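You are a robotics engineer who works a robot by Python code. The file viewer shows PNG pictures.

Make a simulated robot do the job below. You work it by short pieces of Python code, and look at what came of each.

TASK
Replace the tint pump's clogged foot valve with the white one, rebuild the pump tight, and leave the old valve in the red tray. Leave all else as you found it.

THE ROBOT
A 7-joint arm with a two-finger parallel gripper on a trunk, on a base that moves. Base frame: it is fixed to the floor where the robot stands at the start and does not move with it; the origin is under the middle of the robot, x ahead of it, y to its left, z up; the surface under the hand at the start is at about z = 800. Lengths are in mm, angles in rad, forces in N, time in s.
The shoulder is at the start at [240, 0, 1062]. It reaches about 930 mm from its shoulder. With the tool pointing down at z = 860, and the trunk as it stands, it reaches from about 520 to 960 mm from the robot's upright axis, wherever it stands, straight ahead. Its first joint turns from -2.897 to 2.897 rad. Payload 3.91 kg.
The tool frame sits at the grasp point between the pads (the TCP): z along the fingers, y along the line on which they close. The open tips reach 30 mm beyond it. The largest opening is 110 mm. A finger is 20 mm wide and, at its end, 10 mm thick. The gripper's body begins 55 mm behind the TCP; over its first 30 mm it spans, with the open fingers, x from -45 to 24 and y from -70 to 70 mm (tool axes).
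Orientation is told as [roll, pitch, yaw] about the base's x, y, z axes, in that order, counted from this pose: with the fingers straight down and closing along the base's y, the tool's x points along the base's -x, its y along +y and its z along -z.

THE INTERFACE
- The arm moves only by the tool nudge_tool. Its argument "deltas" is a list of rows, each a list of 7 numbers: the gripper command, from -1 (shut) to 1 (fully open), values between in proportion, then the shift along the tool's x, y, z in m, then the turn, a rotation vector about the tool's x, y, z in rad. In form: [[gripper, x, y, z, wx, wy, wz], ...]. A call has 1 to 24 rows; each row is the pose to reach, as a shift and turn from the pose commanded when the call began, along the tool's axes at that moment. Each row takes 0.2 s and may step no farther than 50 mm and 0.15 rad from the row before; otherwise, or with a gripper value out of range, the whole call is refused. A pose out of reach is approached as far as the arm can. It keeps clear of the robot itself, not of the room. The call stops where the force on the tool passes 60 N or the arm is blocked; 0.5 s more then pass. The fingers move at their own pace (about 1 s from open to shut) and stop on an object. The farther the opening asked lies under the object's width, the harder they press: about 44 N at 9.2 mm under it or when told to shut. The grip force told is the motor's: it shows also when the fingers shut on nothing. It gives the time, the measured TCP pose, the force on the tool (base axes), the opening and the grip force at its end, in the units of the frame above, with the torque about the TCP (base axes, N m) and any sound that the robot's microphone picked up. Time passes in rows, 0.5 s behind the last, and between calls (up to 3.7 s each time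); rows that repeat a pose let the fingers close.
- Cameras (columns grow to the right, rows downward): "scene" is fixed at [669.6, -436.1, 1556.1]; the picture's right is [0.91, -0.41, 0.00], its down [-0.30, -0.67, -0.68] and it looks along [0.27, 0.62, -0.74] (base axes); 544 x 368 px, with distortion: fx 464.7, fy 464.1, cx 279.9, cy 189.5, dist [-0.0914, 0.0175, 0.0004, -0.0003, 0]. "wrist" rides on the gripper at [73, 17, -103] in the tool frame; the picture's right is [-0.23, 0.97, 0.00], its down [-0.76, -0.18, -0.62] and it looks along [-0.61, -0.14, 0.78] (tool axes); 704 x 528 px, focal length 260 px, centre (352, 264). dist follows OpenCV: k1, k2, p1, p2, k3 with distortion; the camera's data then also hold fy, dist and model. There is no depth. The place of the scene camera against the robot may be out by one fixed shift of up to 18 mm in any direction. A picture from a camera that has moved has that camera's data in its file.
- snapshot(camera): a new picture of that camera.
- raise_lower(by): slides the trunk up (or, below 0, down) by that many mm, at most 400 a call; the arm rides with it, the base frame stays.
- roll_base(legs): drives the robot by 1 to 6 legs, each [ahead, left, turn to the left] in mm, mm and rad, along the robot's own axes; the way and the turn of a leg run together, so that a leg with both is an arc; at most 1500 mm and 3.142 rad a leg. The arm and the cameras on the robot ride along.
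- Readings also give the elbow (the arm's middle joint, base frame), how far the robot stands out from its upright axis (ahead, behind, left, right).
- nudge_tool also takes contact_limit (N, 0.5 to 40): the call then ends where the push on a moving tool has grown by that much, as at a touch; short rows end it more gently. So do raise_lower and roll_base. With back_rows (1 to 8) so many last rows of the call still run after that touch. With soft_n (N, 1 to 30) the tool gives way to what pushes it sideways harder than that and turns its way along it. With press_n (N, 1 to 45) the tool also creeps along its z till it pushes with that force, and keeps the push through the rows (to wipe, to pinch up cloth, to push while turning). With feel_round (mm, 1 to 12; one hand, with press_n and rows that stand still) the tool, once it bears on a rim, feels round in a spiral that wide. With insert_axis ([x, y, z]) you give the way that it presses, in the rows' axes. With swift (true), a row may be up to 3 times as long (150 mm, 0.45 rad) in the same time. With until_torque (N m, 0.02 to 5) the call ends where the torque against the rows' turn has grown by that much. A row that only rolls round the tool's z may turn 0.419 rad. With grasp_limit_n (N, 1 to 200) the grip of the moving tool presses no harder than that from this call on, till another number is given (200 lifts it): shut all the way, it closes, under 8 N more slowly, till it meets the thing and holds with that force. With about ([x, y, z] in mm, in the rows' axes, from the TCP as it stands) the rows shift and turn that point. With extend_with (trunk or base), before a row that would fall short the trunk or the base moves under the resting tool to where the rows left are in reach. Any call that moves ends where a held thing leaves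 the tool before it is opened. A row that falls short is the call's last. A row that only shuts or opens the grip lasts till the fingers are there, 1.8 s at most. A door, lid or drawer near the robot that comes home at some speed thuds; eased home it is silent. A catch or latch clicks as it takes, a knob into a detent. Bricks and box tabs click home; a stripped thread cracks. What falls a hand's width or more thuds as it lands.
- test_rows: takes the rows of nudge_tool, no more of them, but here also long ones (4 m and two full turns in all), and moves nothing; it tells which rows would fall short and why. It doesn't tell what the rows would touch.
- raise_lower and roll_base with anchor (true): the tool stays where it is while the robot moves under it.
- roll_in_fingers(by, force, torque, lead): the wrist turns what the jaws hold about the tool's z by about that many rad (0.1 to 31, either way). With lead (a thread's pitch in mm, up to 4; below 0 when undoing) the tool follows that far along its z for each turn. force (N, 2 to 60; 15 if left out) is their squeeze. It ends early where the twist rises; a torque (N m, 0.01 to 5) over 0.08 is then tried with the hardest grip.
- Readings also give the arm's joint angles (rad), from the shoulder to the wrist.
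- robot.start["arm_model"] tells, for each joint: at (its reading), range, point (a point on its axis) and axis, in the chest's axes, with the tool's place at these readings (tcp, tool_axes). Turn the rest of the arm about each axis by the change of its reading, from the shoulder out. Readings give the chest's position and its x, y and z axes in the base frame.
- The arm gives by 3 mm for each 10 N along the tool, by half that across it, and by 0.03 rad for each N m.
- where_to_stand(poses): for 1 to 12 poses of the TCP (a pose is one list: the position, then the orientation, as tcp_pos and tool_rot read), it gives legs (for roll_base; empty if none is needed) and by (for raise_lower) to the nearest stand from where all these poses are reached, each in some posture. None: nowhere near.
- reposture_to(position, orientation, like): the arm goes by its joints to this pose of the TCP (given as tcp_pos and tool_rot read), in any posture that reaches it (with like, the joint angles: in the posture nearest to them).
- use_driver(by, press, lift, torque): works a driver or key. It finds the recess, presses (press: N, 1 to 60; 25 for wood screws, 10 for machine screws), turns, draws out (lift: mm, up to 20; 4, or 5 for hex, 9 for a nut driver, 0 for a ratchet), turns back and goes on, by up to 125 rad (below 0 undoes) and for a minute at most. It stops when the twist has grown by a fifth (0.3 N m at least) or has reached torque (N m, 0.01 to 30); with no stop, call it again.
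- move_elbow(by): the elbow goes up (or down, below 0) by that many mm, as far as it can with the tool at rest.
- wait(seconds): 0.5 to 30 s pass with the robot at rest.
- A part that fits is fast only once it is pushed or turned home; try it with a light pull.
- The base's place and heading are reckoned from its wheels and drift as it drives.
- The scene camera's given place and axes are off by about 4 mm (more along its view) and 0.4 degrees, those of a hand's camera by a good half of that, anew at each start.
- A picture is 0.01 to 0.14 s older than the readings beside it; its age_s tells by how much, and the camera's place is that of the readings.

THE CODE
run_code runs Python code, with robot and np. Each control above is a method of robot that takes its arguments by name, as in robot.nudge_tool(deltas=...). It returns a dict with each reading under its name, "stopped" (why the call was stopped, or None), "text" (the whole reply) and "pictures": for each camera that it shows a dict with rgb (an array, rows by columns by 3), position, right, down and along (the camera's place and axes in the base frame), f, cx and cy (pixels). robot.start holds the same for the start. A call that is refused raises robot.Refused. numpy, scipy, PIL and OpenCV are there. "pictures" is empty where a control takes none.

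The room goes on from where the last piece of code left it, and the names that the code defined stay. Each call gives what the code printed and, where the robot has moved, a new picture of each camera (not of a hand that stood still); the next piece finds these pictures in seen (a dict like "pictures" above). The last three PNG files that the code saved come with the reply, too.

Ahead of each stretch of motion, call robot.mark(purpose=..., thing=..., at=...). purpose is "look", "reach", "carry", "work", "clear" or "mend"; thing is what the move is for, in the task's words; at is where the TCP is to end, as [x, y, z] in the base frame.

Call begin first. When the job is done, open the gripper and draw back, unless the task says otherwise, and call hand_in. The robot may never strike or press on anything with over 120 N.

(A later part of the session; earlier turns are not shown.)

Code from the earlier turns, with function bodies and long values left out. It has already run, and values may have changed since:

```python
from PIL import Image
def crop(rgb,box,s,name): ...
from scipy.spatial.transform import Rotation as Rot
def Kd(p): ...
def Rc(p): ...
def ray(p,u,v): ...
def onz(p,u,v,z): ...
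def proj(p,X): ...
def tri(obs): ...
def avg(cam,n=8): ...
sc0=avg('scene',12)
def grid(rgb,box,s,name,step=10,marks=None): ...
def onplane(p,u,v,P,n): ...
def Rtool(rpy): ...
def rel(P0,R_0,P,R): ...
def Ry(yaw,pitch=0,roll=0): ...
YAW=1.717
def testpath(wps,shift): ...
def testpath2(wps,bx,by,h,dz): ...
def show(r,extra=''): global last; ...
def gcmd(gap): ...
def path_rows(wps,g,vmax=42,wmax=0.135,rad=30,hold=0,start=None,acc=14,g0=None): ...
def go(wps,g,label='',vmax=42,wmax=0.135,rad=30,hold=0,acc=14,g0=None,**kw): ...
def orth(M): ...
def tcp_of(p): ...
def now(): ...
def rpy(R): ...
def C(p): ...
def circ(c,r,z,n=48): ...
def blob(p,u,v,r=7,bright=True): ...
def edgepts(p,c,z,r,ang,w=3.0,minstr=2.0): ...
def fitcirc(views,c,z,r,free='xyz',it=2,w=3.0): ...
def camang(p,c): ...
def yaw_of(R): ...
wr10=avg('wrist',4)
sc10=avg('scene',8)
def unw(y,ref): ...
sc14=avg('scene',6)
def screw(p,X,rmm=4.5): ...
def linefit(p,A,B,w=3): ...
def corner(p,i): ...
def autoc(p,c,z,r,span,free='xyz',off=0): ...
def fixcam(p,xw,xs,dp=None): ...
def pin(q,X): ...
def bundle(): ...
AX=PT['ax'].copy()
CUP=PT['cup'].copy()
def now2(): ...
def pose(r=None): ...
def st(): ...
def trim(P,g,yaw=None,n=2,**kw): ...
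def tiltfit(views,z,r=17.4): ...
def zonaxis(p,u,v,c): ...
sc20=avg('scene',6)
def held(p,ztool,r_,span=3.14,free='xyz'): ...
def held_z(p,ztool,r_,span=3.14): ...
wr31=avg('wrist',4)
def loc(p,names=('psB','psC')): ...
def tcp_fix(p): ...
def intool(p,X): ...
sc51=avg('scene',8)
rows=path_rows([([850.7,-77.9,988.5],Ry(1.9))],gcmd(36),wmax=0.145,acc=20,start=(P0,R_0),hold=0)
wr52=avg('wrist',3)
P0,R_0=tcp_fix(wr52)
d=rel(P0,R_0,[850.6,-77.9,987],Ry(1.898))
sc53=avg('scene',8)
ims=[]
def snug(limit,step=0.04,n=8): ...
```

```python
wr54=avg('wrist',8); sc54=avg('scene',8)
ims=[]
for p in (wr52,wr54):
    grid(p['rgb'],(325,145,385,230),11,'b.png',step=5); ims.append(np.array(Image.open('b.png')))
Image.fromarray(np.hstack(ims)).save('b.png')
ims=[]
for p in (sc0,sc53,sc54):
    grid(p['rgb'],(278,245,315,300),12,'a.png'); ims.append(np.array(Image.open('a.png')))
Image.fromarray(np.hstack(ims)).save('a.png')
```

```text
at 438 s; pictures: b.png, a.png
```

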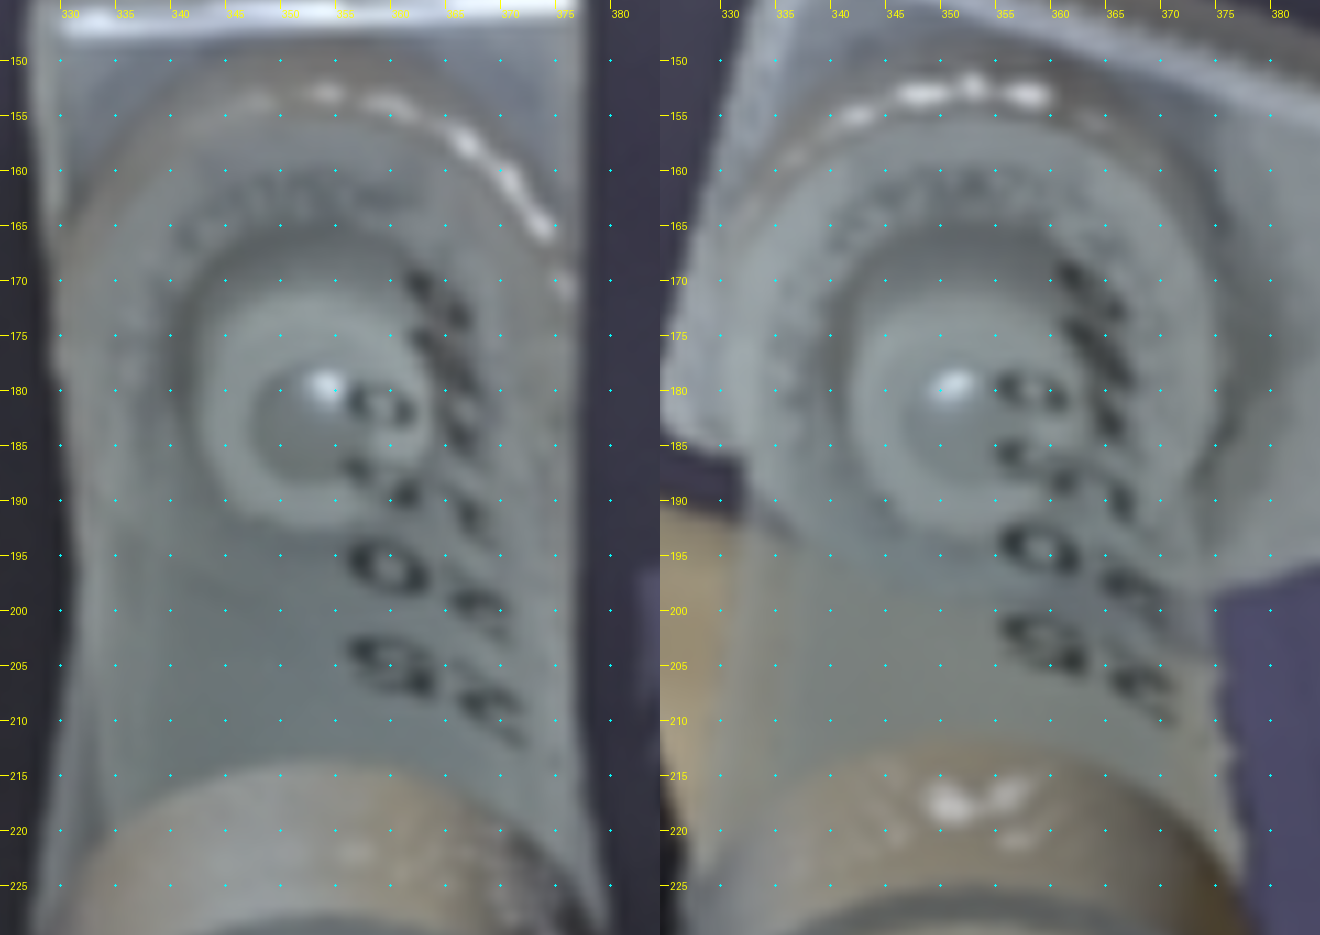

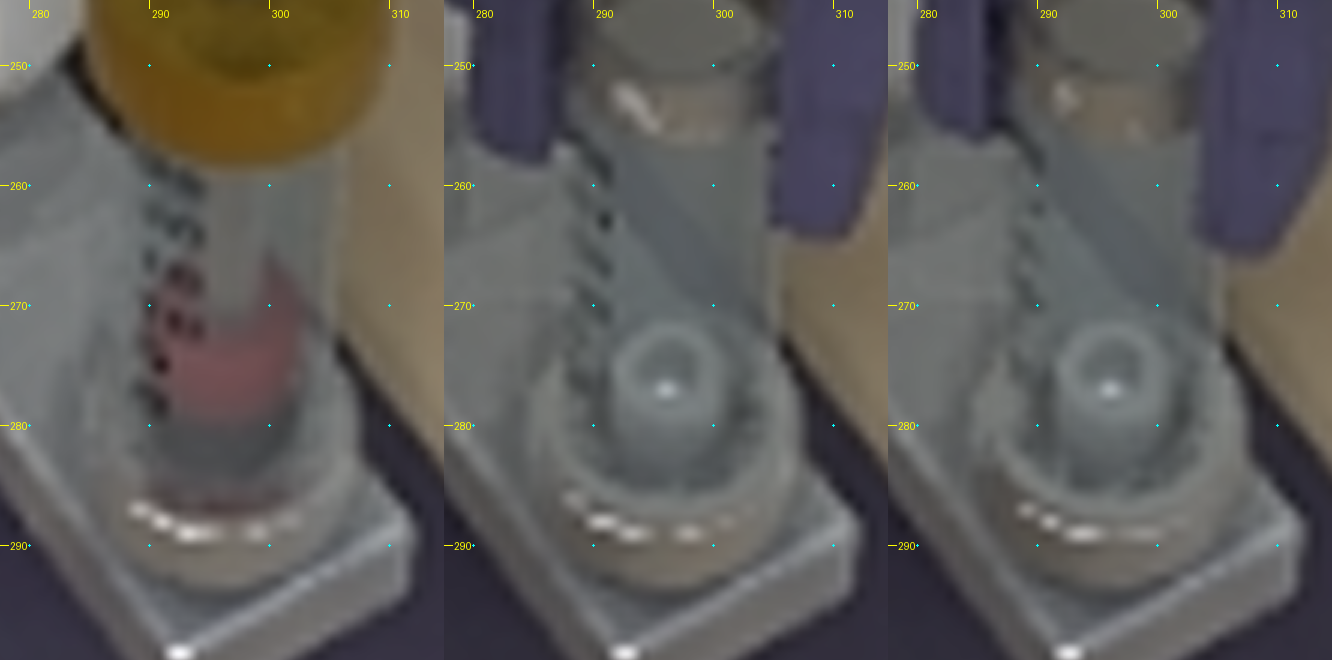

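```python
r=show(robot.nudge_tool(deltas=[[-1,0,0,0.00002*k,0,0,0.015*k] for k in range(1,25)],until_torque=0.15)); st()
T=[robot.wait(seconds=0.5)['wrist_torque'][2] for i in range(2)]; print(T)
```

```text
t 442.1 stop stopped in row 18: the torque grew by the amount asked; the commanded pose is now the measured one tcp [853.4, -77.4, 988.4] rot [-0.002, 0.002, 0.418] F [-1.2, -0.7, -0.1] T [-0.01, 0.0, -0.1] gap 26.4 gf 44.2
   > joints allow a turn about the tool's z of: [1.047, -5.061]
   > stopped in row 18: the torque grew by the amount asked; the commanded pose is now the measured one
   now [851.7 -77.6 988.5] [-0.0005, 0.0019, 0.4185]
[-0.15, -0.13]
at 443 s; pictures: scene, wrist
```

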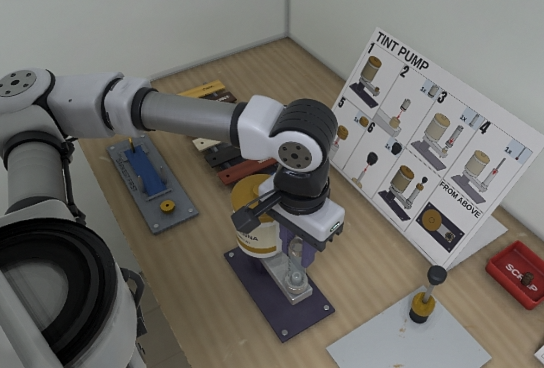

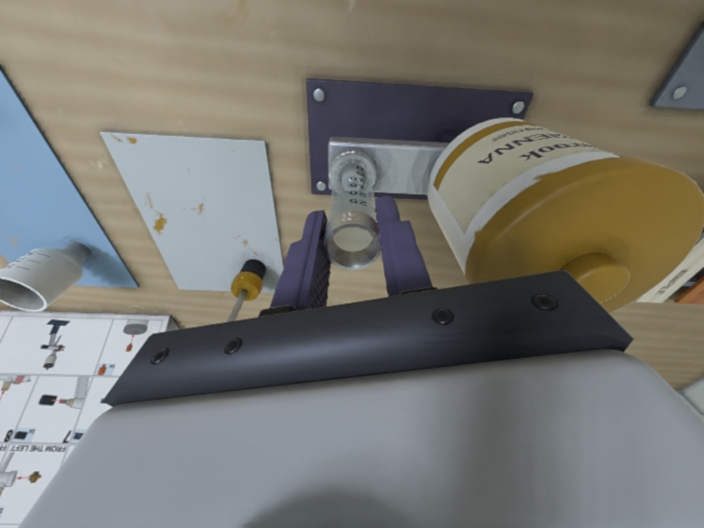

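```python
wr55=avg('wrist',6)
ims=[]
for p in (wr54,wr55):
    grid(p['rgb'],(325,145,385,230),9,'a.png',step=5); ims.append(np.array(Image.open('a.png')))
Image.fromarray(np.hstack(ims)).save('a.png')
xk,e,_=fitcirc([(wr31,np.linspace(0,6.28,40)),(sc54,camang(sc54,CUP)+np.pi+np.linspace(-1.3,1.3,20))],CUP,936,13.6,'xyz',w=3,it=3); print(xk,e)
robot.mark(purpose='clear',thing='pump barrel',at=[853,-77,1040])
P0,R_0=now2()
rows=[[gcmd(40),0,0,0,0,0,0]]+path_rows([([*P0[:2],1048],Ry(0.5)),([1010,-170,1040],Ry(1.6)),([*xk[:2],1010],Ry(YAW)),([*xk[:2],980],Ry(YAW))],gcmd(42),vmax=36,acc=11,rad=22,start=(P0,R_0),hold=1)
robot.mark(purpose='reach',thing='plunger knob',at=[1039,-182,980])
r=show(robot.nudge_tool(deltas=rows)); st()
wr56=avg('wrist',6); sc56=avg('scene',8)
grid(wr56['rgb'],(315,115,390,240),9,'b.png'); grid(sc56['rgb'],(400,240,460,330),11,'c.png')
```

```text
[1039.1 -182.8  936.4   13.6] 0.51
 t 447.2 stop None tcp [1040.3, -181.7, 979.6] rot [0.006, 0.001, 1.718] F [-0.5, -0.1, 0.0] T [0.01, 0.01, 0.03] gap 41.8 gf 0.0
   > joints allow a turn about the tool's z of: [2.443, -3.665]
   now [1038.1 -181.9  979.5] [0.0054, -0.0006, 1.7186]
at 447 s; pictures: scene, wrist, a.png, b.png, c.png
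```

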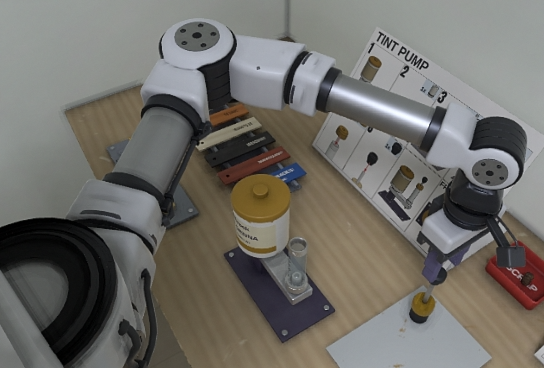

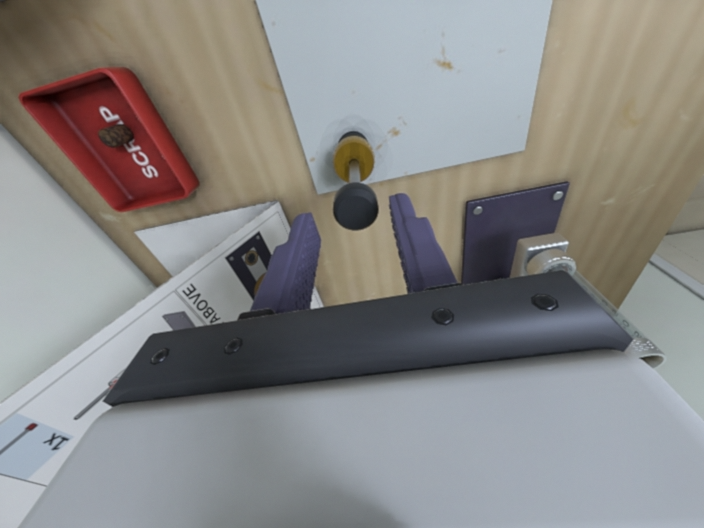

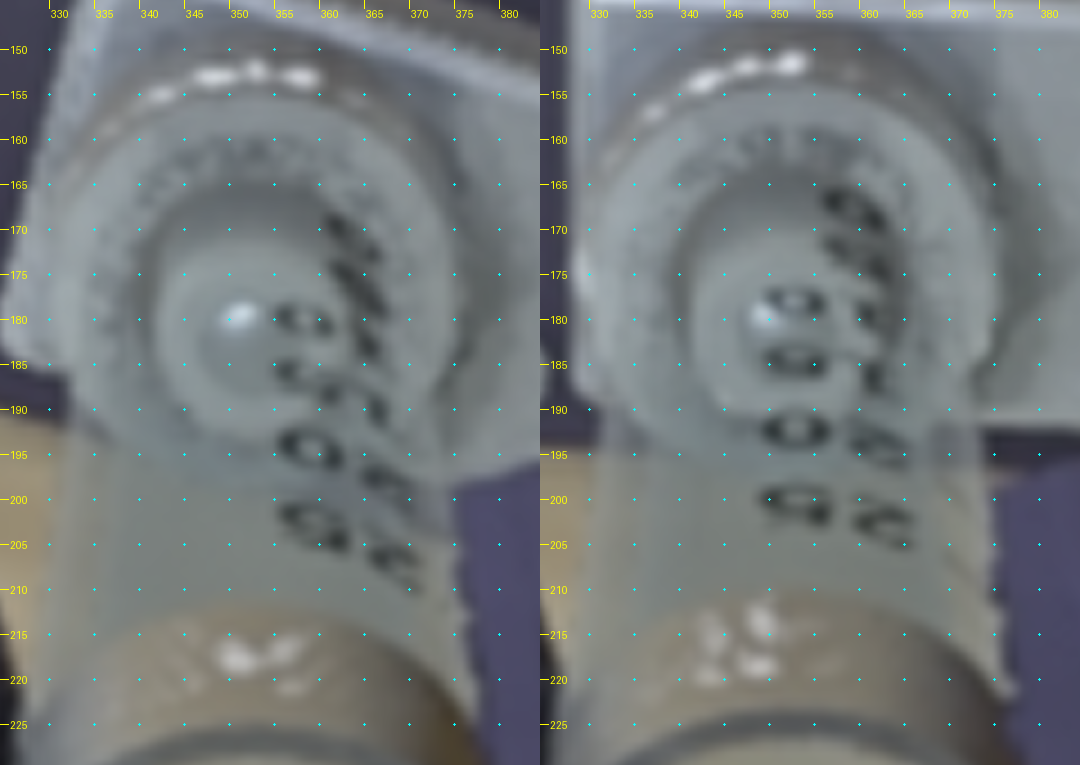

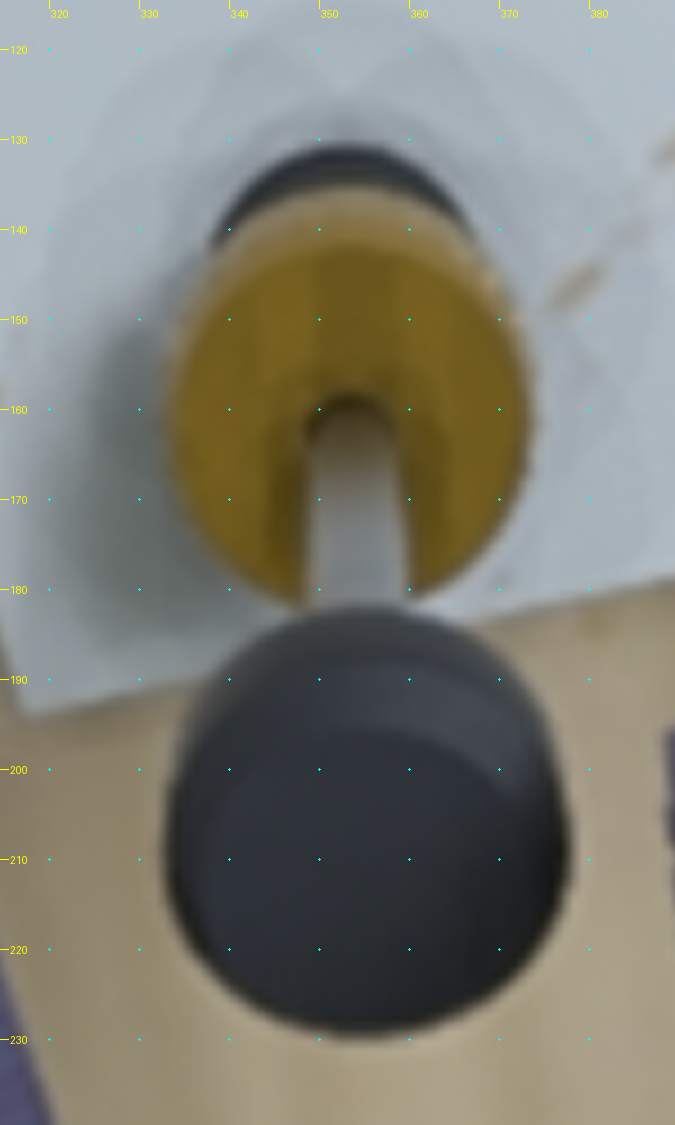

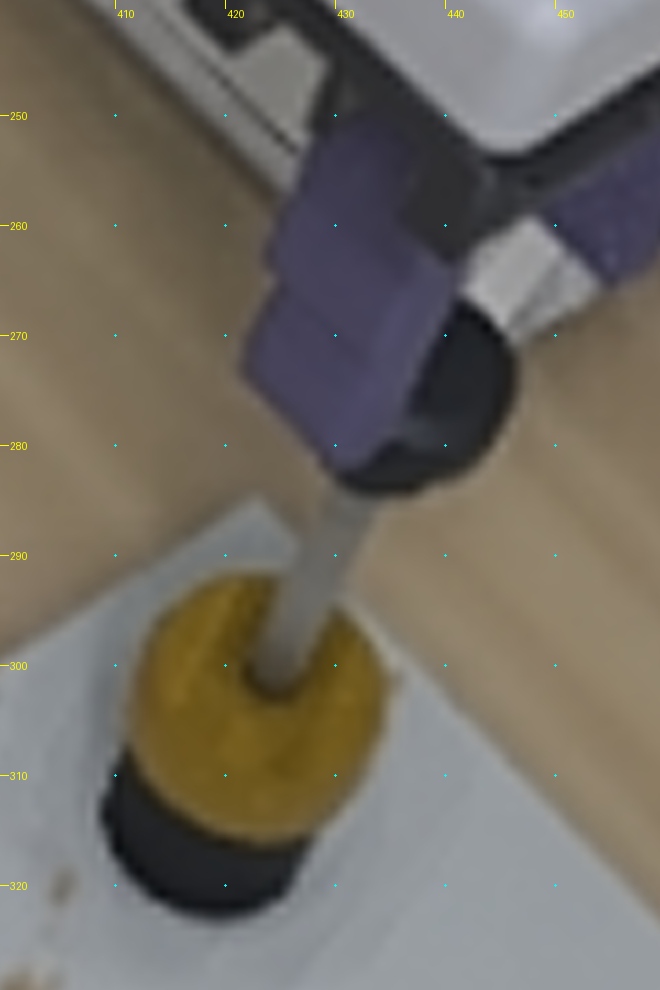

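```python
xk,e,_=fitcirc([(wr31,camang(wr31,CUP)+np.linspace(-1,1,16)),(wr56,camang(wr56,CUP)+np.linspace(-1,1,16))],CUP,940,11.4,'xyz',w=2.5,it=3); print('top face',xk,e)
xb_,e,_=fitcirc([(wr31,camang(wr31,CUP)+np.pi+np.linspace(-1.6,1.6,24)),(wr56,camang(wr56,CUP)+np.pi+np.linspace(-1.6,1.6,24))],CUP,937,13.6,'xyz',w=2.5,it=3); print('band',xb_,e)
xc_,e,_=fitcirc([(wr31,camang(wr31,CUP)+np.linspace(-2.5,2.5,24)),(wr56,camang(wr56,CUP)+np.linspace(-2.5,2.5,24))],CUP,850.5,17.4,'xyz',w=2,it=3); print('cap',xc_,e)
k1,e,_=fitcirc([(wr56,camang(wr56,CUP)+np.pi+np.linspace(-1.6,1.6,24))],CUP,xb_[2],13.6,'xy'); print(k1,e,intool(wr56,k1[:3]))
```

```text
top face [1036.6 -180.1  940.8   11.4] 0.17
band [1036.5 -180.2  937.4   13.6] 0.21
cap [1036.6 -180.8  848.6   17.4] 0.32
[1036.3 -180.   937.4   13.6] 0.13 [-1.6  1.4 42. ]
at 447 s; pictures: none, as the robot has not moved
```

```python
P0,R_0=tcp_of(wr56)
rows=path_rows([([1036.3,-180.2,948.5],Ry(YAW))],gcmd(35),vmax=16,acc=8,start=(P0,R_0),hold=1,g0=gcmd(42)); rows.append([-1]+rows[-1][1:])
r=show(robot.nudge_tool(deltas=rows,grasp_limit_n=200)); st()
robot.mark(purpose='carry',thing='plunger with cap and knob',at=[853,-77,1145])
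r=show(robot.nudge_tool(deltas=[[-1,0,0,-z/1000,0,0,0] for z in (5,12,20,28,36,44,54,66)],contact_limit=4)); st()
wr57=avg('wrist',4); sc57=avg('scene',8)
grid(wr57['rgb'],(315,115,390,270),7,'b.png'); grid(sc57['rgb'],(400,240,460,330),11,'c.png')
```

```text
t 449.4 stop None tcp [1039.5, -181.2, 948.1] rot [-0.005, 0.005, 1.721] F [-0.1, -0.5, 2.2] T [0.05, -0.03, -0.03] gap 26.3 gf 44.0
   > mean force: [-0.06, 0.07, 0.5]
   > joints allow a turn about the tool's z of: [2.443, -3.665]
   now [1037.3 -181.7  948.5] [-0.004, 0.0049, 1.7213]
 t 452.4 stop None tcp [1039.3, -180.0, 1014.1] rot [-0.003, 0.005, 1.721] F [-0.9, -0.5, -2.5] T [0.02, -0.02, -0.02] gap 26.3 gf 43.5
   > joints allow a turn about the tool's z of: [2.443, -3.665]
   now [1037.  -180.2 1013.8] [-0.0037, 0.0047, 1.7214]
at 452 s; pictures: scene, wrist, b.png, c.png
```

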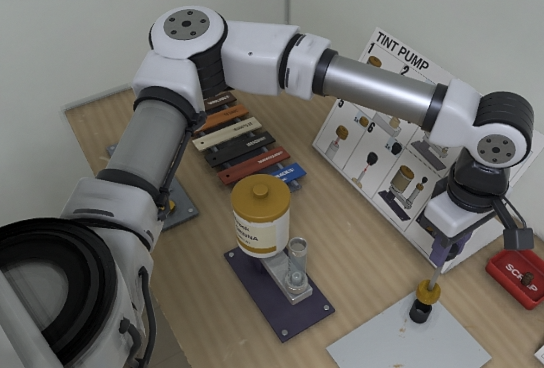

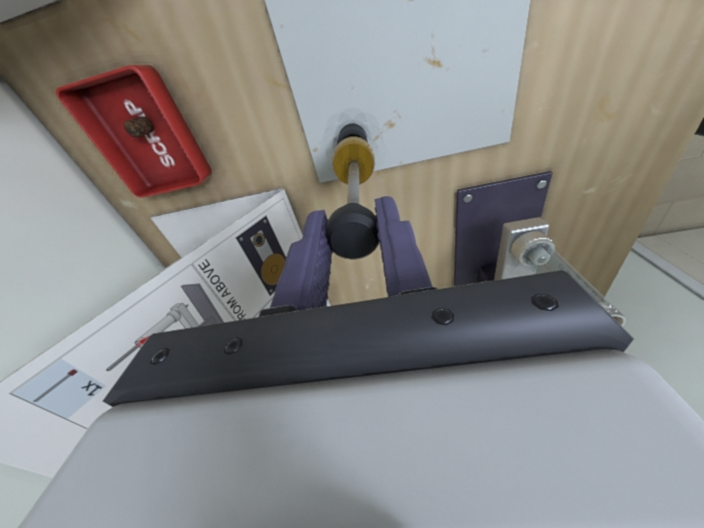

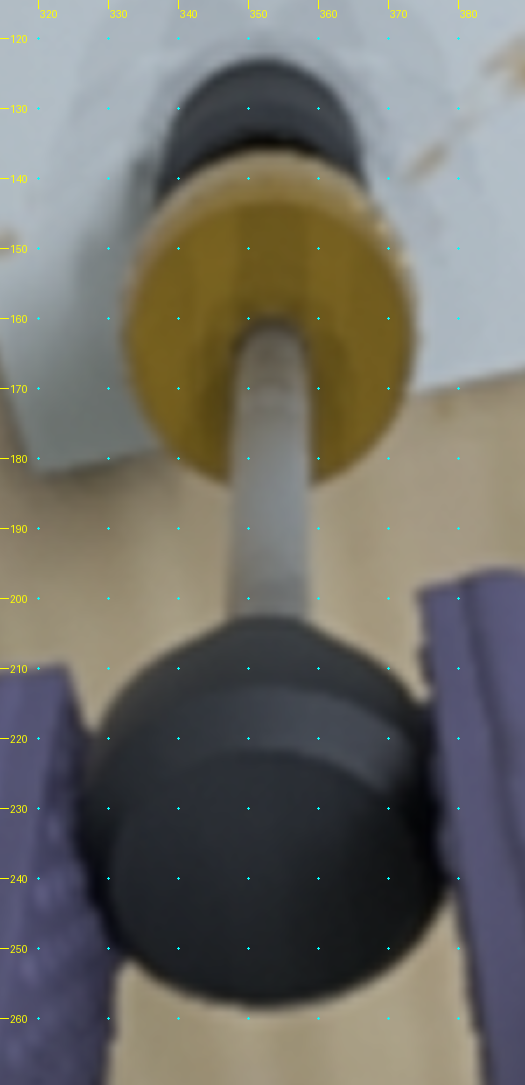

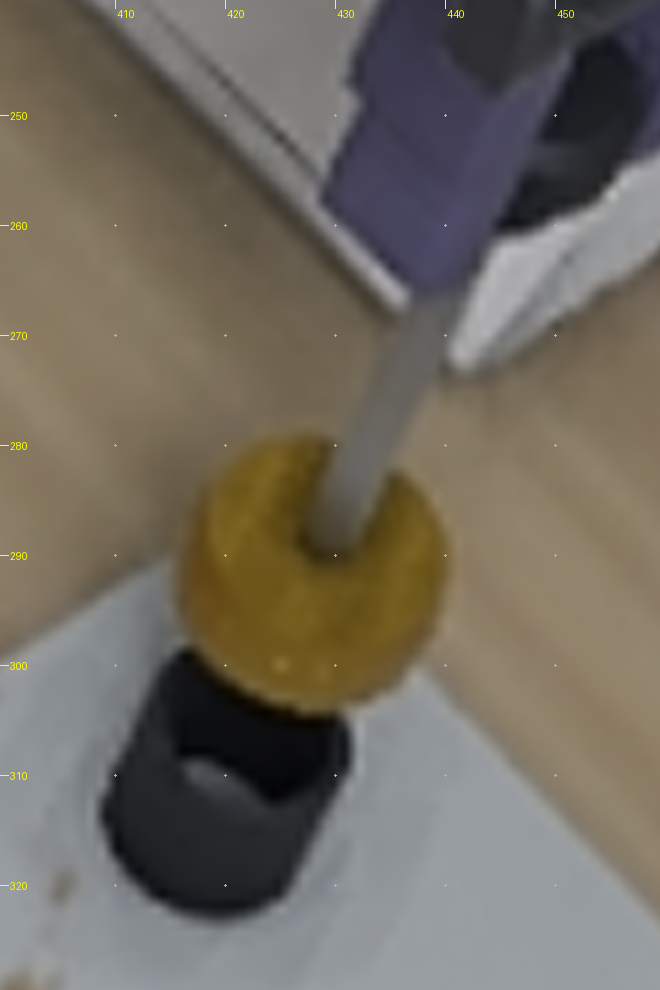

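```python
P,R=tcp_of(wr57)
xc_,e,_=fitcirc([(wr57,camang(wr57,CUP)+np.linspace(-2.5,2.5,30)),(sc57,camang(sc57,CUP)+np.pi+np.r_[np.linspace(-1.6,-0.6,8),np.linspace(0.4,1.6,8)])],P[:2],P[2]-129,17.4,'xyz',w=2,it=3); print('cap',xc_,e,intool(wr57,xc_[:3]))
wps=[([1025,-173,1110],Ry(YAW)),([930,-120,1168],Ry(YAW)),([*AX,1168],Ry(YAW)),([*AX,1150],Ry(YAW))]
rows=path_rows(wps,-1,vmax=30,acc=7,rad=25,hold=2); print(len(rows)); t=robot.test_rows(deltas=rows)['text']; print(t)
if 'every row' in t:
    r=show(robot.nudge_tool(deltas=rows)); st()
    wr58=avg('wrist',6); sc58=avg('scene',10); print(loc(wr58),tcp_fix(wr58)[0])
    grid(wr58['rgb'],(315,100,390,270),7,'b.png'); grid(sc58['rgb'],(275,165,325,300),9,'c.png')
```

```text
cap [1036.7 -180.9  890.8   17.4] 0.15 [  0.5   0.9 122.6]
17
every row is in reach
 t 455.9 stop None tcp [853.3, -77.7, 1150.4] rot [0.005, 0.002, 1.71] F [-0.6, -0.2, -2.4] T [0.0, 0.0, 0.01] gap 26.3 gf 43.8
   > mean force: [0.46, -0.01, -1.59]
   > joints allow a turn about the tool's z of: [2.269, -0.873]
   now [ 851.5  -77.6 1149.5] [0.0047, 0.0015, 1.7119]
(array([-0.7, -0. ,  0.1]), np.float64(1.0)) [ 851.3  -76.9 1148.7]
at 456 s; pictures: scene, wrist, b.png, c.png
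```

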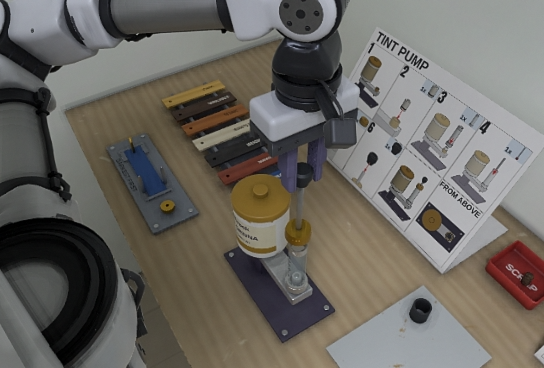

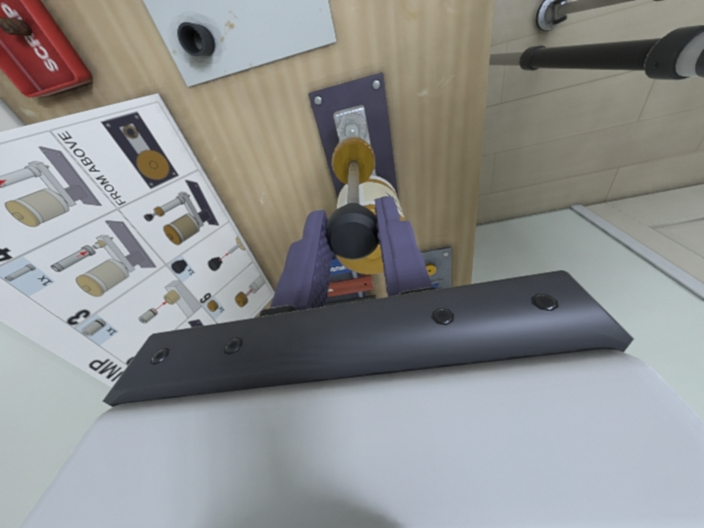

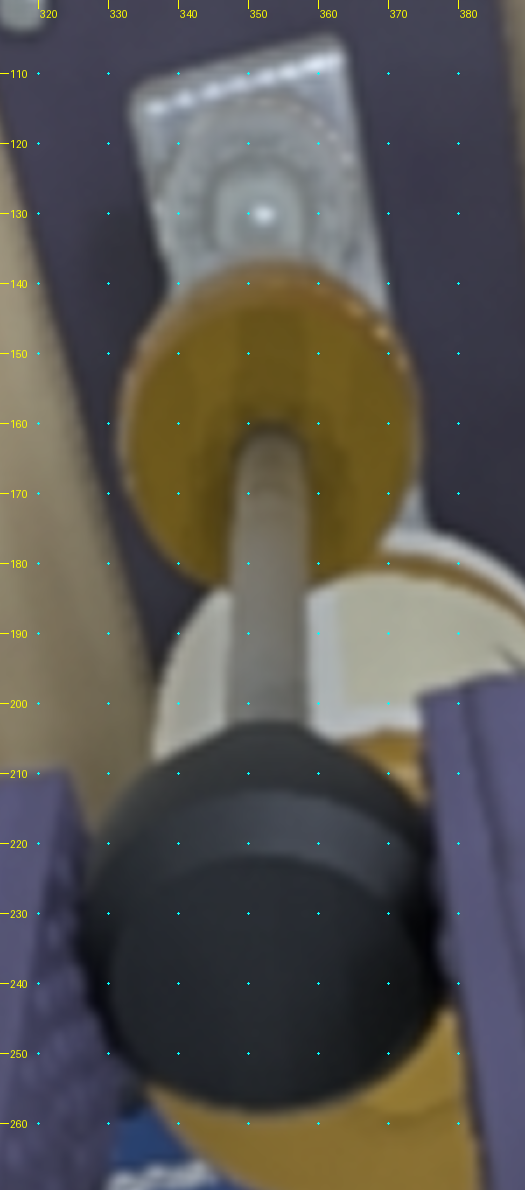

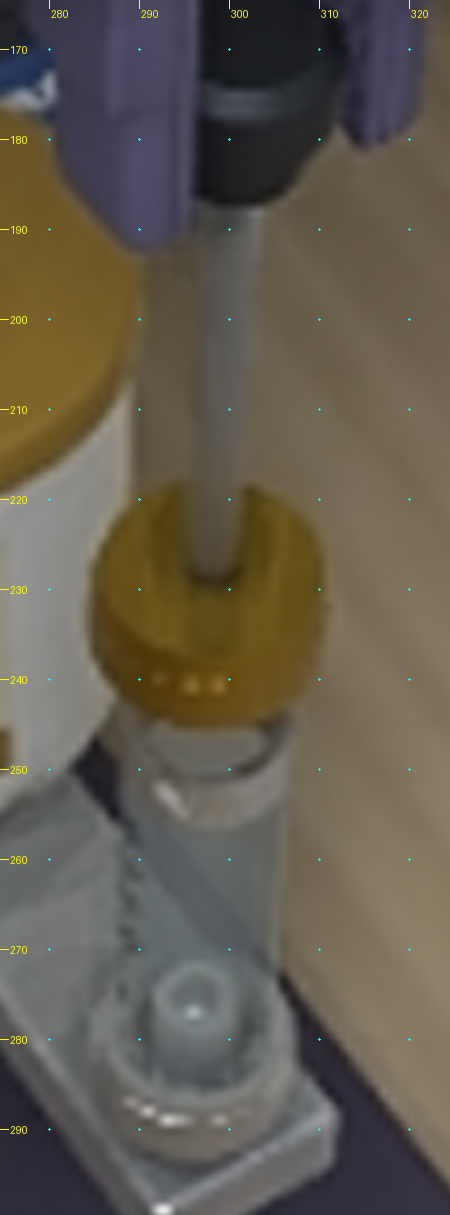

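```python
P,R=tcp_fix(wr58)
def scang(p,c): return camang(p,c)+np.pi+np.r_[np.linspace(-1.6,-0.6,10),np.linspace(0.5,1.6,10)]
xc_,e,_=fitcirc([(wr58,camang(wr58,AX)+np.linspace(-2.3,2.3,30)),(sc58,scang(sc58,AX))],AX,P[2]-122.6,17.4,'xyz',w=2,it=3); print('cap',xc_,e,intool(wr58,xc_[:3]))
xw_,e,_=fitcirc([(wr58,camang(wr58,AX)+np.linspace(-2.3,2.3,30))],AX,P[2]-122.6,17.4,'xy',w=2,it=3); print('wrist only',xw_,e,intool(wr58,xw_[:3]))
for p,z in ((sc10,984),(sc14,984),(sc20,988.5),(sc58,P[2]-138.2)):
    print(fitcirc([(p,camang(p,AX)+np.linspace(-1.3,1.3,24))],AX,z,18.6,'xy',w=2,it=3)[:2])
print('ref',fitcirc([(wr10,np.linspace(0,6.28,30)),(sc10,scang(sc10,AX))],AX,999.6,17.4,'xyz',w=2,it=3)[:2])
print('knob',held_z(wr58,8.0,11.3))
```

```text
cap [ 849.6  -78.  1028.1   17.4] 0.29 [  0.8   1.2 120.6]
wrist only [ 850.4  -77.4 1026.1   17.4] 0.21 [  0.3   0.3 122.6]
(array([850. , -77.6, 984. ,  18.6]), 0.05)
(array([850. , -77.6, 984. ,  18.6]), 0.05)
(array([849.8, -77.6, 988.5,  18.6]), 0.1)
(array([ 849.6,  -77.1, 1010.5,   18.6]), 0.12)
ref (array([850.6, -77.8, 999.9,  17.4]), 0.23)
knob (array([-1. , -0.4,  8.1]), np.float64(11.31), 0.17)
at 456 s; pictures: none, as the robot has not moved
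```

```python
P0,R_0=tcp_fix(wr58)
kn=np.array([-1.0,-0.4,8.1]); cp=np.array([0.4,0.5,122.])
dd=R_0@(cp-kn); dd/=np.linalg.norm(dd); ax_=np.cross(dd,[0,0,-1]); R1=Rot.from_rotvec(ax_*0.9).as_matrix()@R_0; print(rpy(R1))
capw=P0+R_0@cp; print(capw)
rows=[]
for k,dz in ((0.5,4),(1,8),(1,11),(1,14),(1,17),(1,20),(1,23),(1,26),(1,29),(1,34),(1,40)):
    Rk=Rot.from_rotvec(ax_*0.9*k).as_matrix()@R_0; c=capw+[k*(850.55-capw[0]),k*(-77.9-capw[1]),-dz]
    rows.append([-1]+rel(P0,R_0,c-Rk@cp,Rk))
robot.mark(purpose='work',thing='plunger',at=[853,-77,1050])
r=show(robot.nudge_tool(deltas=rows,contact_limit=3)); st()
wr59=avg('wrist',6); sc59=avg('scene',10); print(loc(wr59),tcp_fix(wr59)[0])
grid(wr59['rgb'],(315,100,390,270),7,'b.png'); grid(sc59['rgb'],(275,185,325,300),10,'c.png')
```

```text
[-0.0066, -0.011, 1.714]
[ 850.2  -77.5 1026.7]
 t 458.6 stop None tcp [852.9, -80.1, 1108.4] rot [-0.013, -0.007, 1.713] F [-0.3, 0.5, -0.5] T [-0.02, -0.02, -0.03] gap 26.3 gf 44.2
   > joints allow a turn about the tool's z of: [2.269, -1.222]
   now [ 851.   -80.1 1108.8] [-0.0129, -0.0089, 1.7129]
(array([-0.6,  0.1,  0.1]), np.float64(0.6)) [ 850.8  -79.4 1109.2]
at 459 s; pictures: scene, wrist, b.png, c.png
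```

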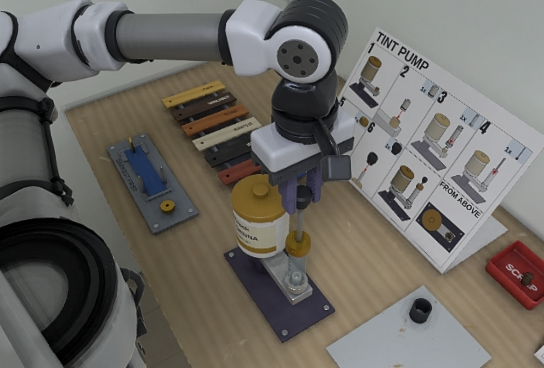

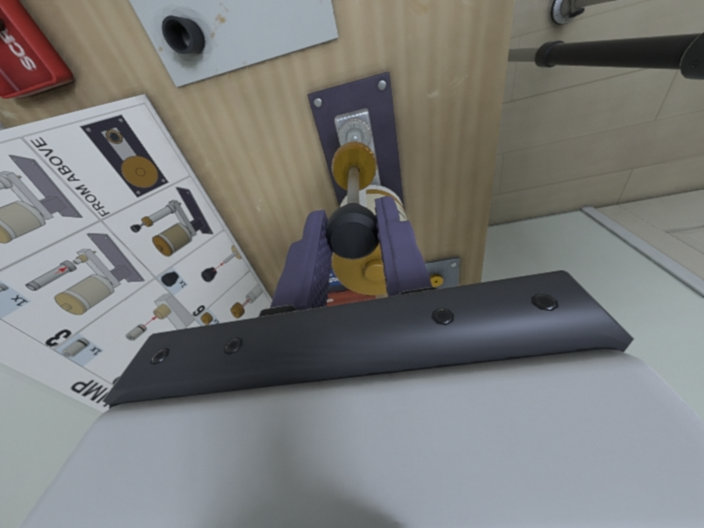

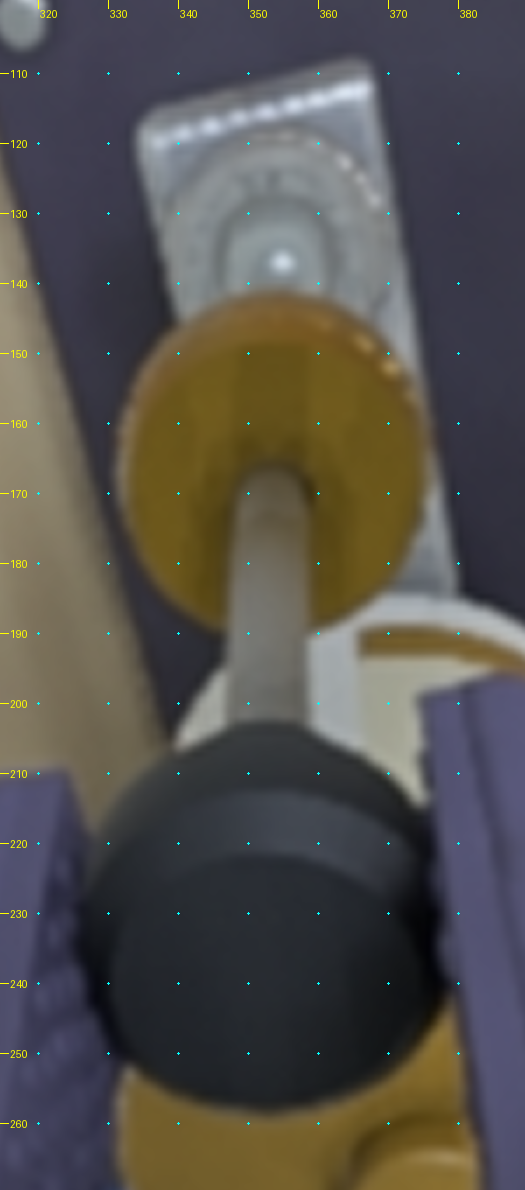

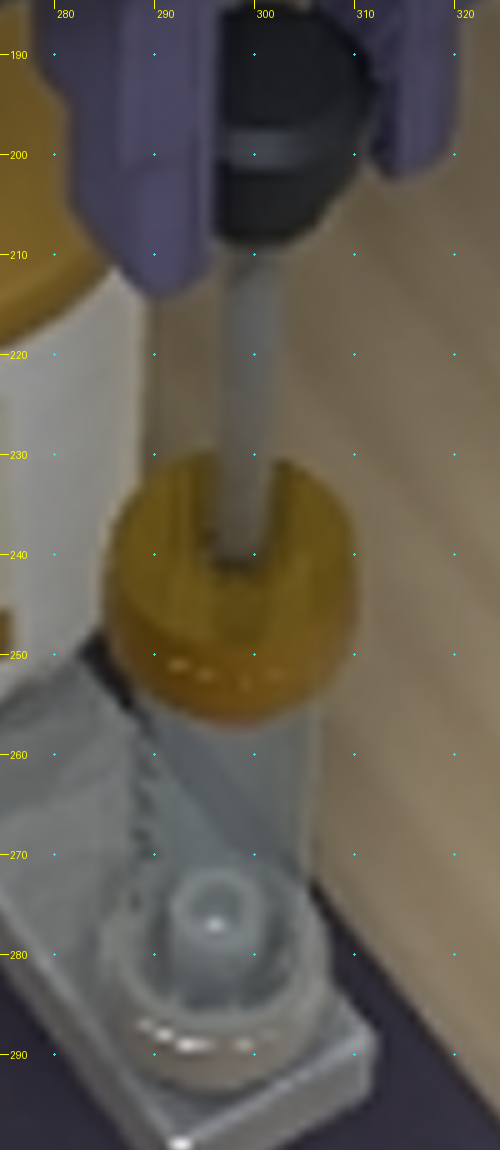

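```python
P0,R_0=tcp_fix(wr59)
rows=[]
for k,z in ((0.15,1104),(0.3,1096),(0.45,1087),(0.6,1078),(0.75,1069),(0.9,1061),(1,1055),(1,1052),(1,1050.3),(1,1049),(1,1047.7),(1,1046.5)):
    Rk=R_0@Rot.from_rotvec(0.6*k*Rot.from_matrix(R_0.T@Ry(1.713)).as_rotvec()).as_matrix()
    rows.append([-1]+rel(P0,R_0,[P0[0]+k*(850.5-P0[0]),P0[1]+k*(-78.8-P0[1]),z],Rk))
r=show(robot.nudge_tool(deltas=rows,contact_limit=4)); st()
wr60=avg('wrist',4); sc60=avg('scene',8); print(loc(wr60),tcp_fix(wr60)[0])
print(fitcirc([(sc60,camang(sc60,AX)+np.linspace(-0.8,0.8,20))],AX,984,18.6,'z')[:2])
grid(sc60['rgb'],(275,205,325,300),10,'c.png')
```

```text
t 461.1 stop stopped in row 6: the force on the tool changed by as much as was asked; the commanded pose now lies on the row's line, as far along as the tool got tcp [851.1, -79.4, 1071.7] rot [-0.01, -0.013, 1.712] F [-0.4, -0.1, -0.9] T [-0.01, -0.01, -0.01] gap 26.3 gf 44.0
   > joints allow a turn about the tool's z of: [2.269, -1.745]
   > stopped in row 6: the force on the tool changed by as much as was asked; the commanded pose now lies on the row's line, as far along as the tool got
   now [ 850.   -79.6 1071.4] [-0.011, -0.0142, 1.7137]
(array([-0.8, -0.2, -0. ]), np.float64(0.4)) [ 850.4  -79.5 1071.1]
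(array([850.5, -77.9, 983.9,  18.6]), 0.13)
at 461 s; pictures: scene, wrist, c.png
```

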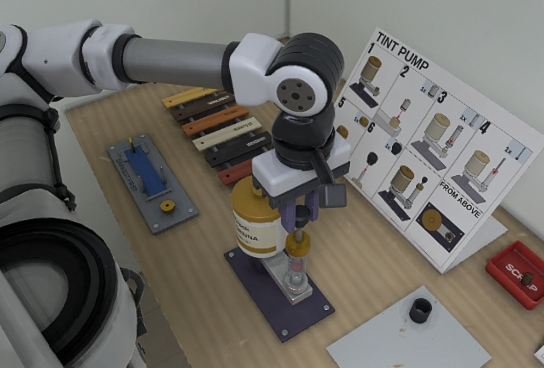

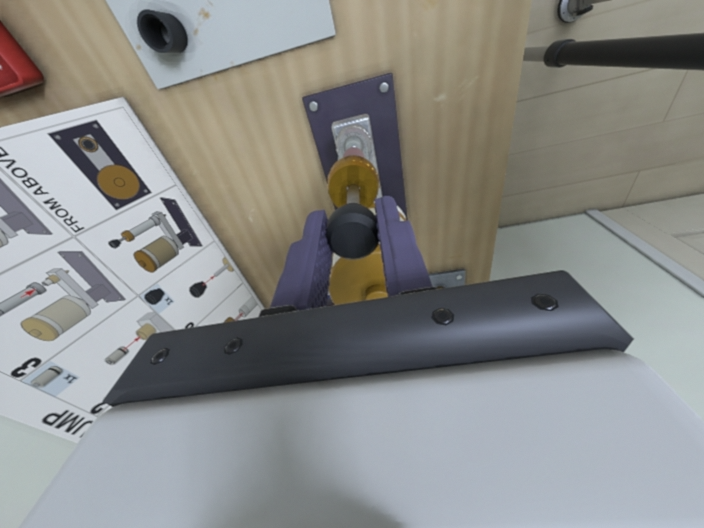

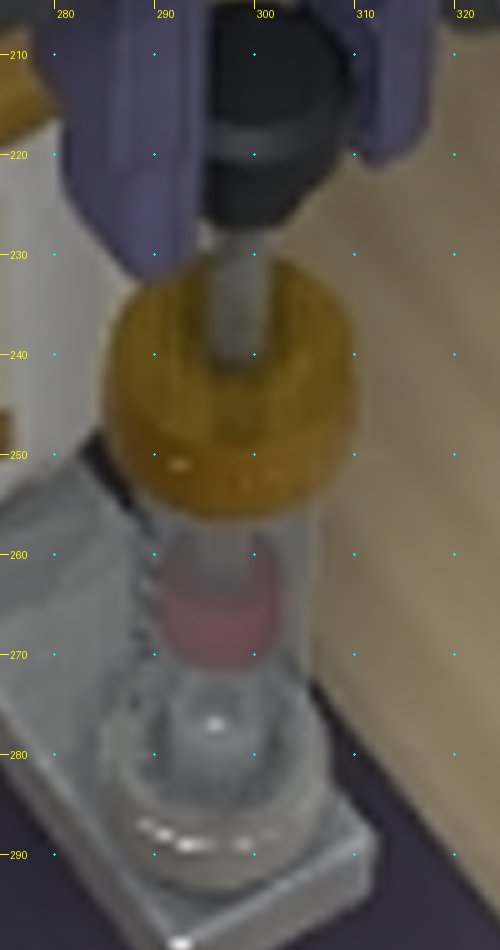

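```python
P0,R_0=tcp_fix(wr60)
rows=[[-1]+rel(P0,R_0,[P0[0]+0.0*k,P0[1]+0.6*k,z],R_0) for k,z in ((0.5,1068),(1,1064),(1,1059.5),(1,1055.5),(1,1052.5),(1,1050.5),(1,1049),(1,1047.7),(1,1046.5))]
r=show(robot.nudge_tool(deltas=rows,contact_limit=5,soft_n=1.5)); st()
wr61=avg('wrist',4); sc61=avg('scene',8); print(loc(wr61),tcp_fix(wr61)[0],held_z(wr61,8.1,11.3))
ims=[]
for p in (sc0,sc61):
    grid(p['rgb'],(275,205,325,300),10,'a.png'); ims.append(np.array(Image.open('a.png')))
Image.fromarray(np.hstack(ims)).save('a.png')
```

```text
t 463.6 stop stopped in row 9: the force on the tool changed by as much as was asked; the commanded pose now lies on the row's line, as far along as the tool got tcp [852.3, -78.0, 1048.3] rot [-0.01, -0.013, 1.712] F [0.5, 0.8, 0.1] T [0.01, 0.01, 0.0] gap 26.3 gf 44.4
   > joints allow a turn about the tool's z of: [2.269, -2.269]
   > stopped in row 9: the force on the tool changed by as much as was asked; the commanded pose now lies on the row's line, as far along as the tool got
   now [ 849.7  -78.5 1048.1] [-0.0105, -0.0125, 1.7124]
(array([0.5, 0.2, 0.1]), np.float64(0.5)) [ 849.8  -78.3 1048. ] (array([-1.2, -0.2,  8.2]), np.float64(11.48), 0.27)
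at 464 s; pictures: scene, wrist, a.png
```

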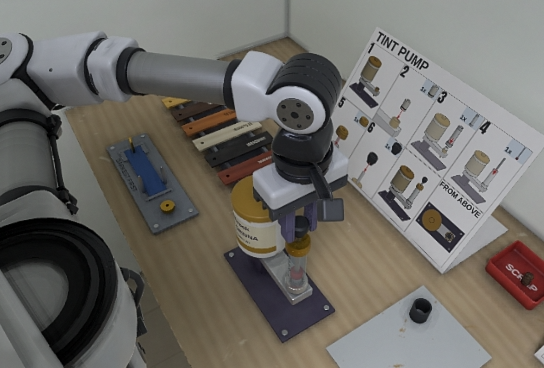

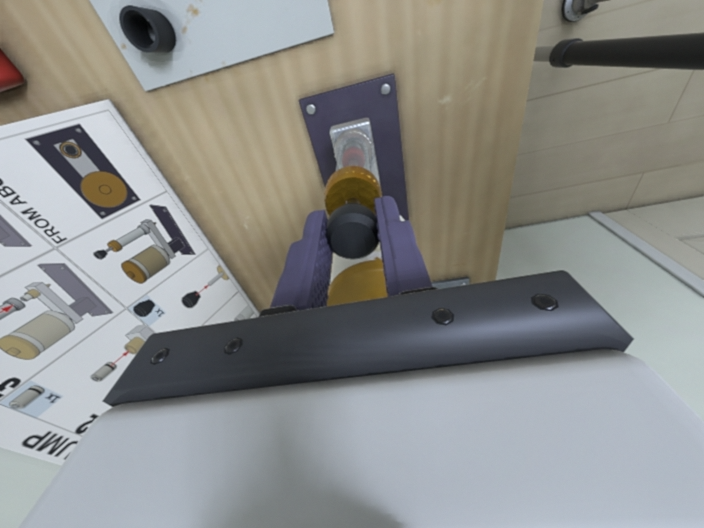

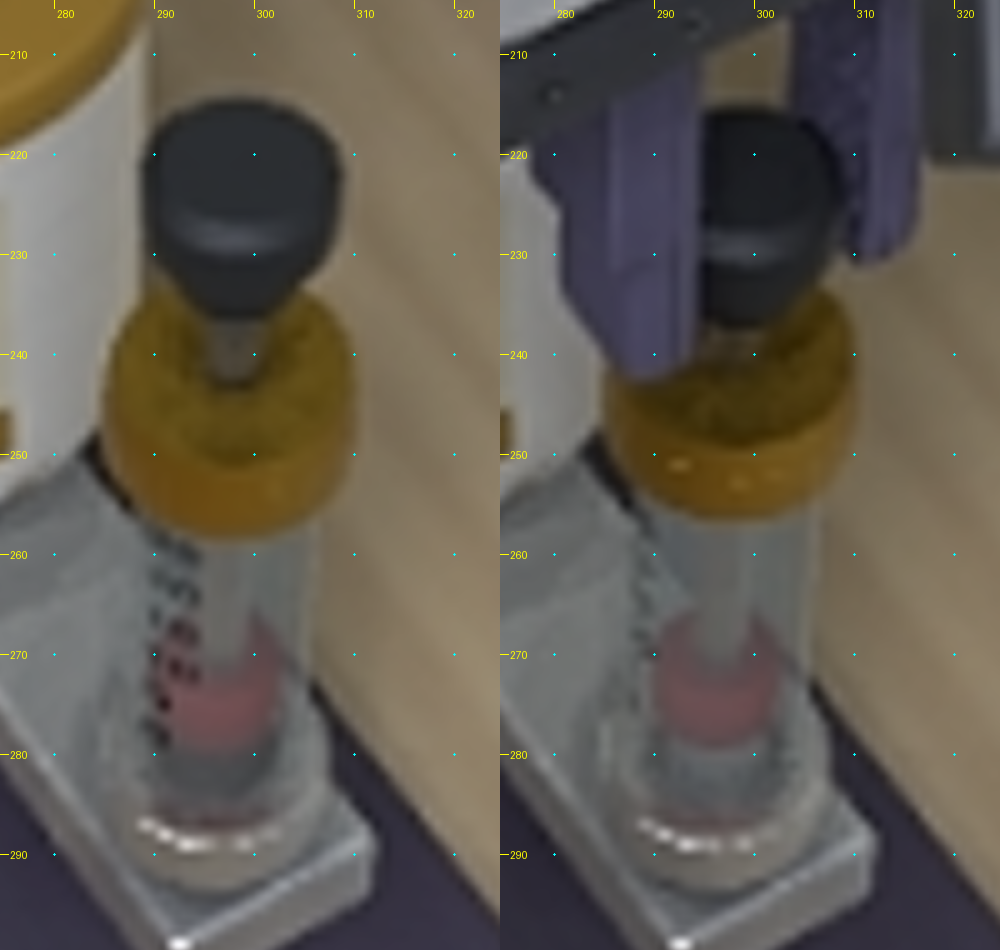

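```python
robot.mark(purpose='reach',thing='pump cap',at=[853,-77,1003])
P0,R_0=tcp_fix(wr61)
rows=[[gcmd(46),0,0,0,0,0,0]]+path_rows([([850.6,-77.9,1003],Ry(1.9))],gcmd(45),vmax=16,acc=8,start=(P0,R_0),hold=1)
r=show(robot.nudge_tool(deltas=rows)); st()
wr62=avg('wrist',4); print(loc(wr62),tcp_fix(wr62)[0]); x,e,_=fitcirc([(wr62,camang(wr62,AX)+np.linspace(-1.8,1.8,40))],AX,999.6,17.4,'xy'); o=intool(wr62,x[:3]); print(x,e,o)
```

```text
t 465.9 stop None tcp [853.1, -78.3, 1004.0] rot [0.0, -0.003, 1.901] F [-0.2, 0.4, 0.0] T [0.01, 0.02, 0.03] gap 45.3 gf 0.0
   > joints allow a turn about the tool's z of: [2.443, -3.491]
   now [ 851.   -78.8 1003.8] [-0.0006, -0.0048, 1.9012]
(array([ 0.1, -0.5, -0.1]), np.float64(0.2)) [ 851.2  -79.2 1003.4]
[850.4 -78.  999.6  17.4] 0.23 [-1.4  0.3  3.8]
at 466 s; pictures: scene, wrist
```

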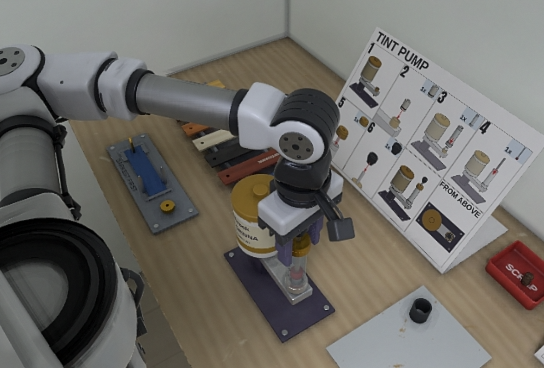

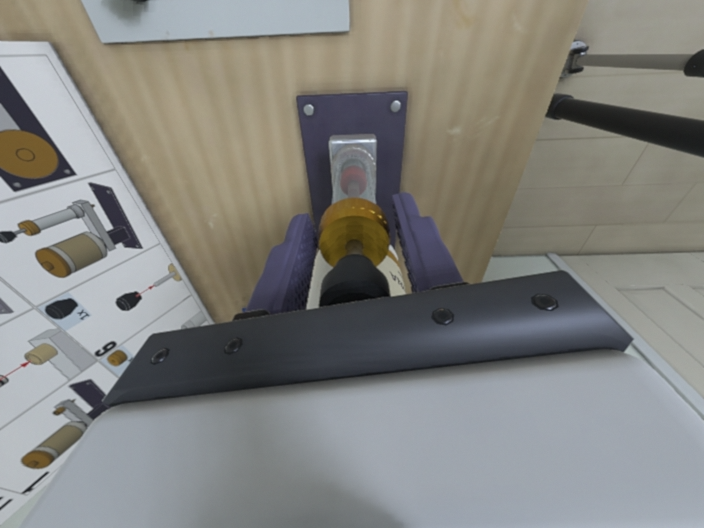

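```python
robot.mark(purpose='work',thing='pump cap',at=[853,-77,999])
P0,R_0=tcp_fix(wr62); d=rel(P0,R_0,[850.5,-77.9,1003.4],Ry(1.901))
r=show(robot.nudge_tool(deltas=[[gcmd(42)]+d,[-1]+d],grasp_limit_n=22)); st()
r=show(robot.roll_in_fingers(by=17.3,force=20,torque=0.2,lead=1.5)); st(); print(r['joint angles'])
wr63=avg('wrist',4); sc63=avg('scene',8); print(loc(wr63),tcp_fix(wr63)[0])
print(fitcirc([(wr63,camang(wr63,AX)+np.linspace(-1.8,1.8,40))],AX,995.5,17.4,'z')[:2])
ims=[]
for p in (sc0,sc63):
    grid(p['rgb'],(275,205,325,300),10,'a.png'); ims.append(np.array(Image.open('a.png')))
Image.fromarray(np.hstack(ims)).save('a.png')
```

```text
t 466.9 stop None tcp [850.9, -76.8, 1003.8] rot [-0.005, 0.009, 1.902] F [3.5, -3.0, 0.6] T [-0.05, 0.01, 0.04] gap 36.4 gf 21.8
   > joints allow a turn about the tool's z of: [2.443, -3.491]
   now [ 849.7  -77.1 1003.7] [-0.0031, 0.0085, 1.9016]
 t 528.6 stop None tcp [852.6, -77.6, 999.9] rot [-0.004, 0.006, 0.306] F [0.5, 0.0, -0.2] T [-0.02, 0.01, 0.02] gap 56.0 gf 0.1
   > mean force: [-0.15, 0.08, 0.01]
   > fingers rolled: 17.296
   > strokes: 7
   now [850.5 -78.  999.4] [-0.0049, 0.0045, 0.3057]
[-1.335, 1.705, 1.485, 2.419, 1.412, 1.525, 2.108]
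(array([-0.2, -0.3, -0.1]), np.float64(0.5)) [850.3 -78.  998.8]
(array([850.5, -77.9, 995.7,  17.4]), 0.14)
at 529 s; pictures: scene, wrist, a.png
```

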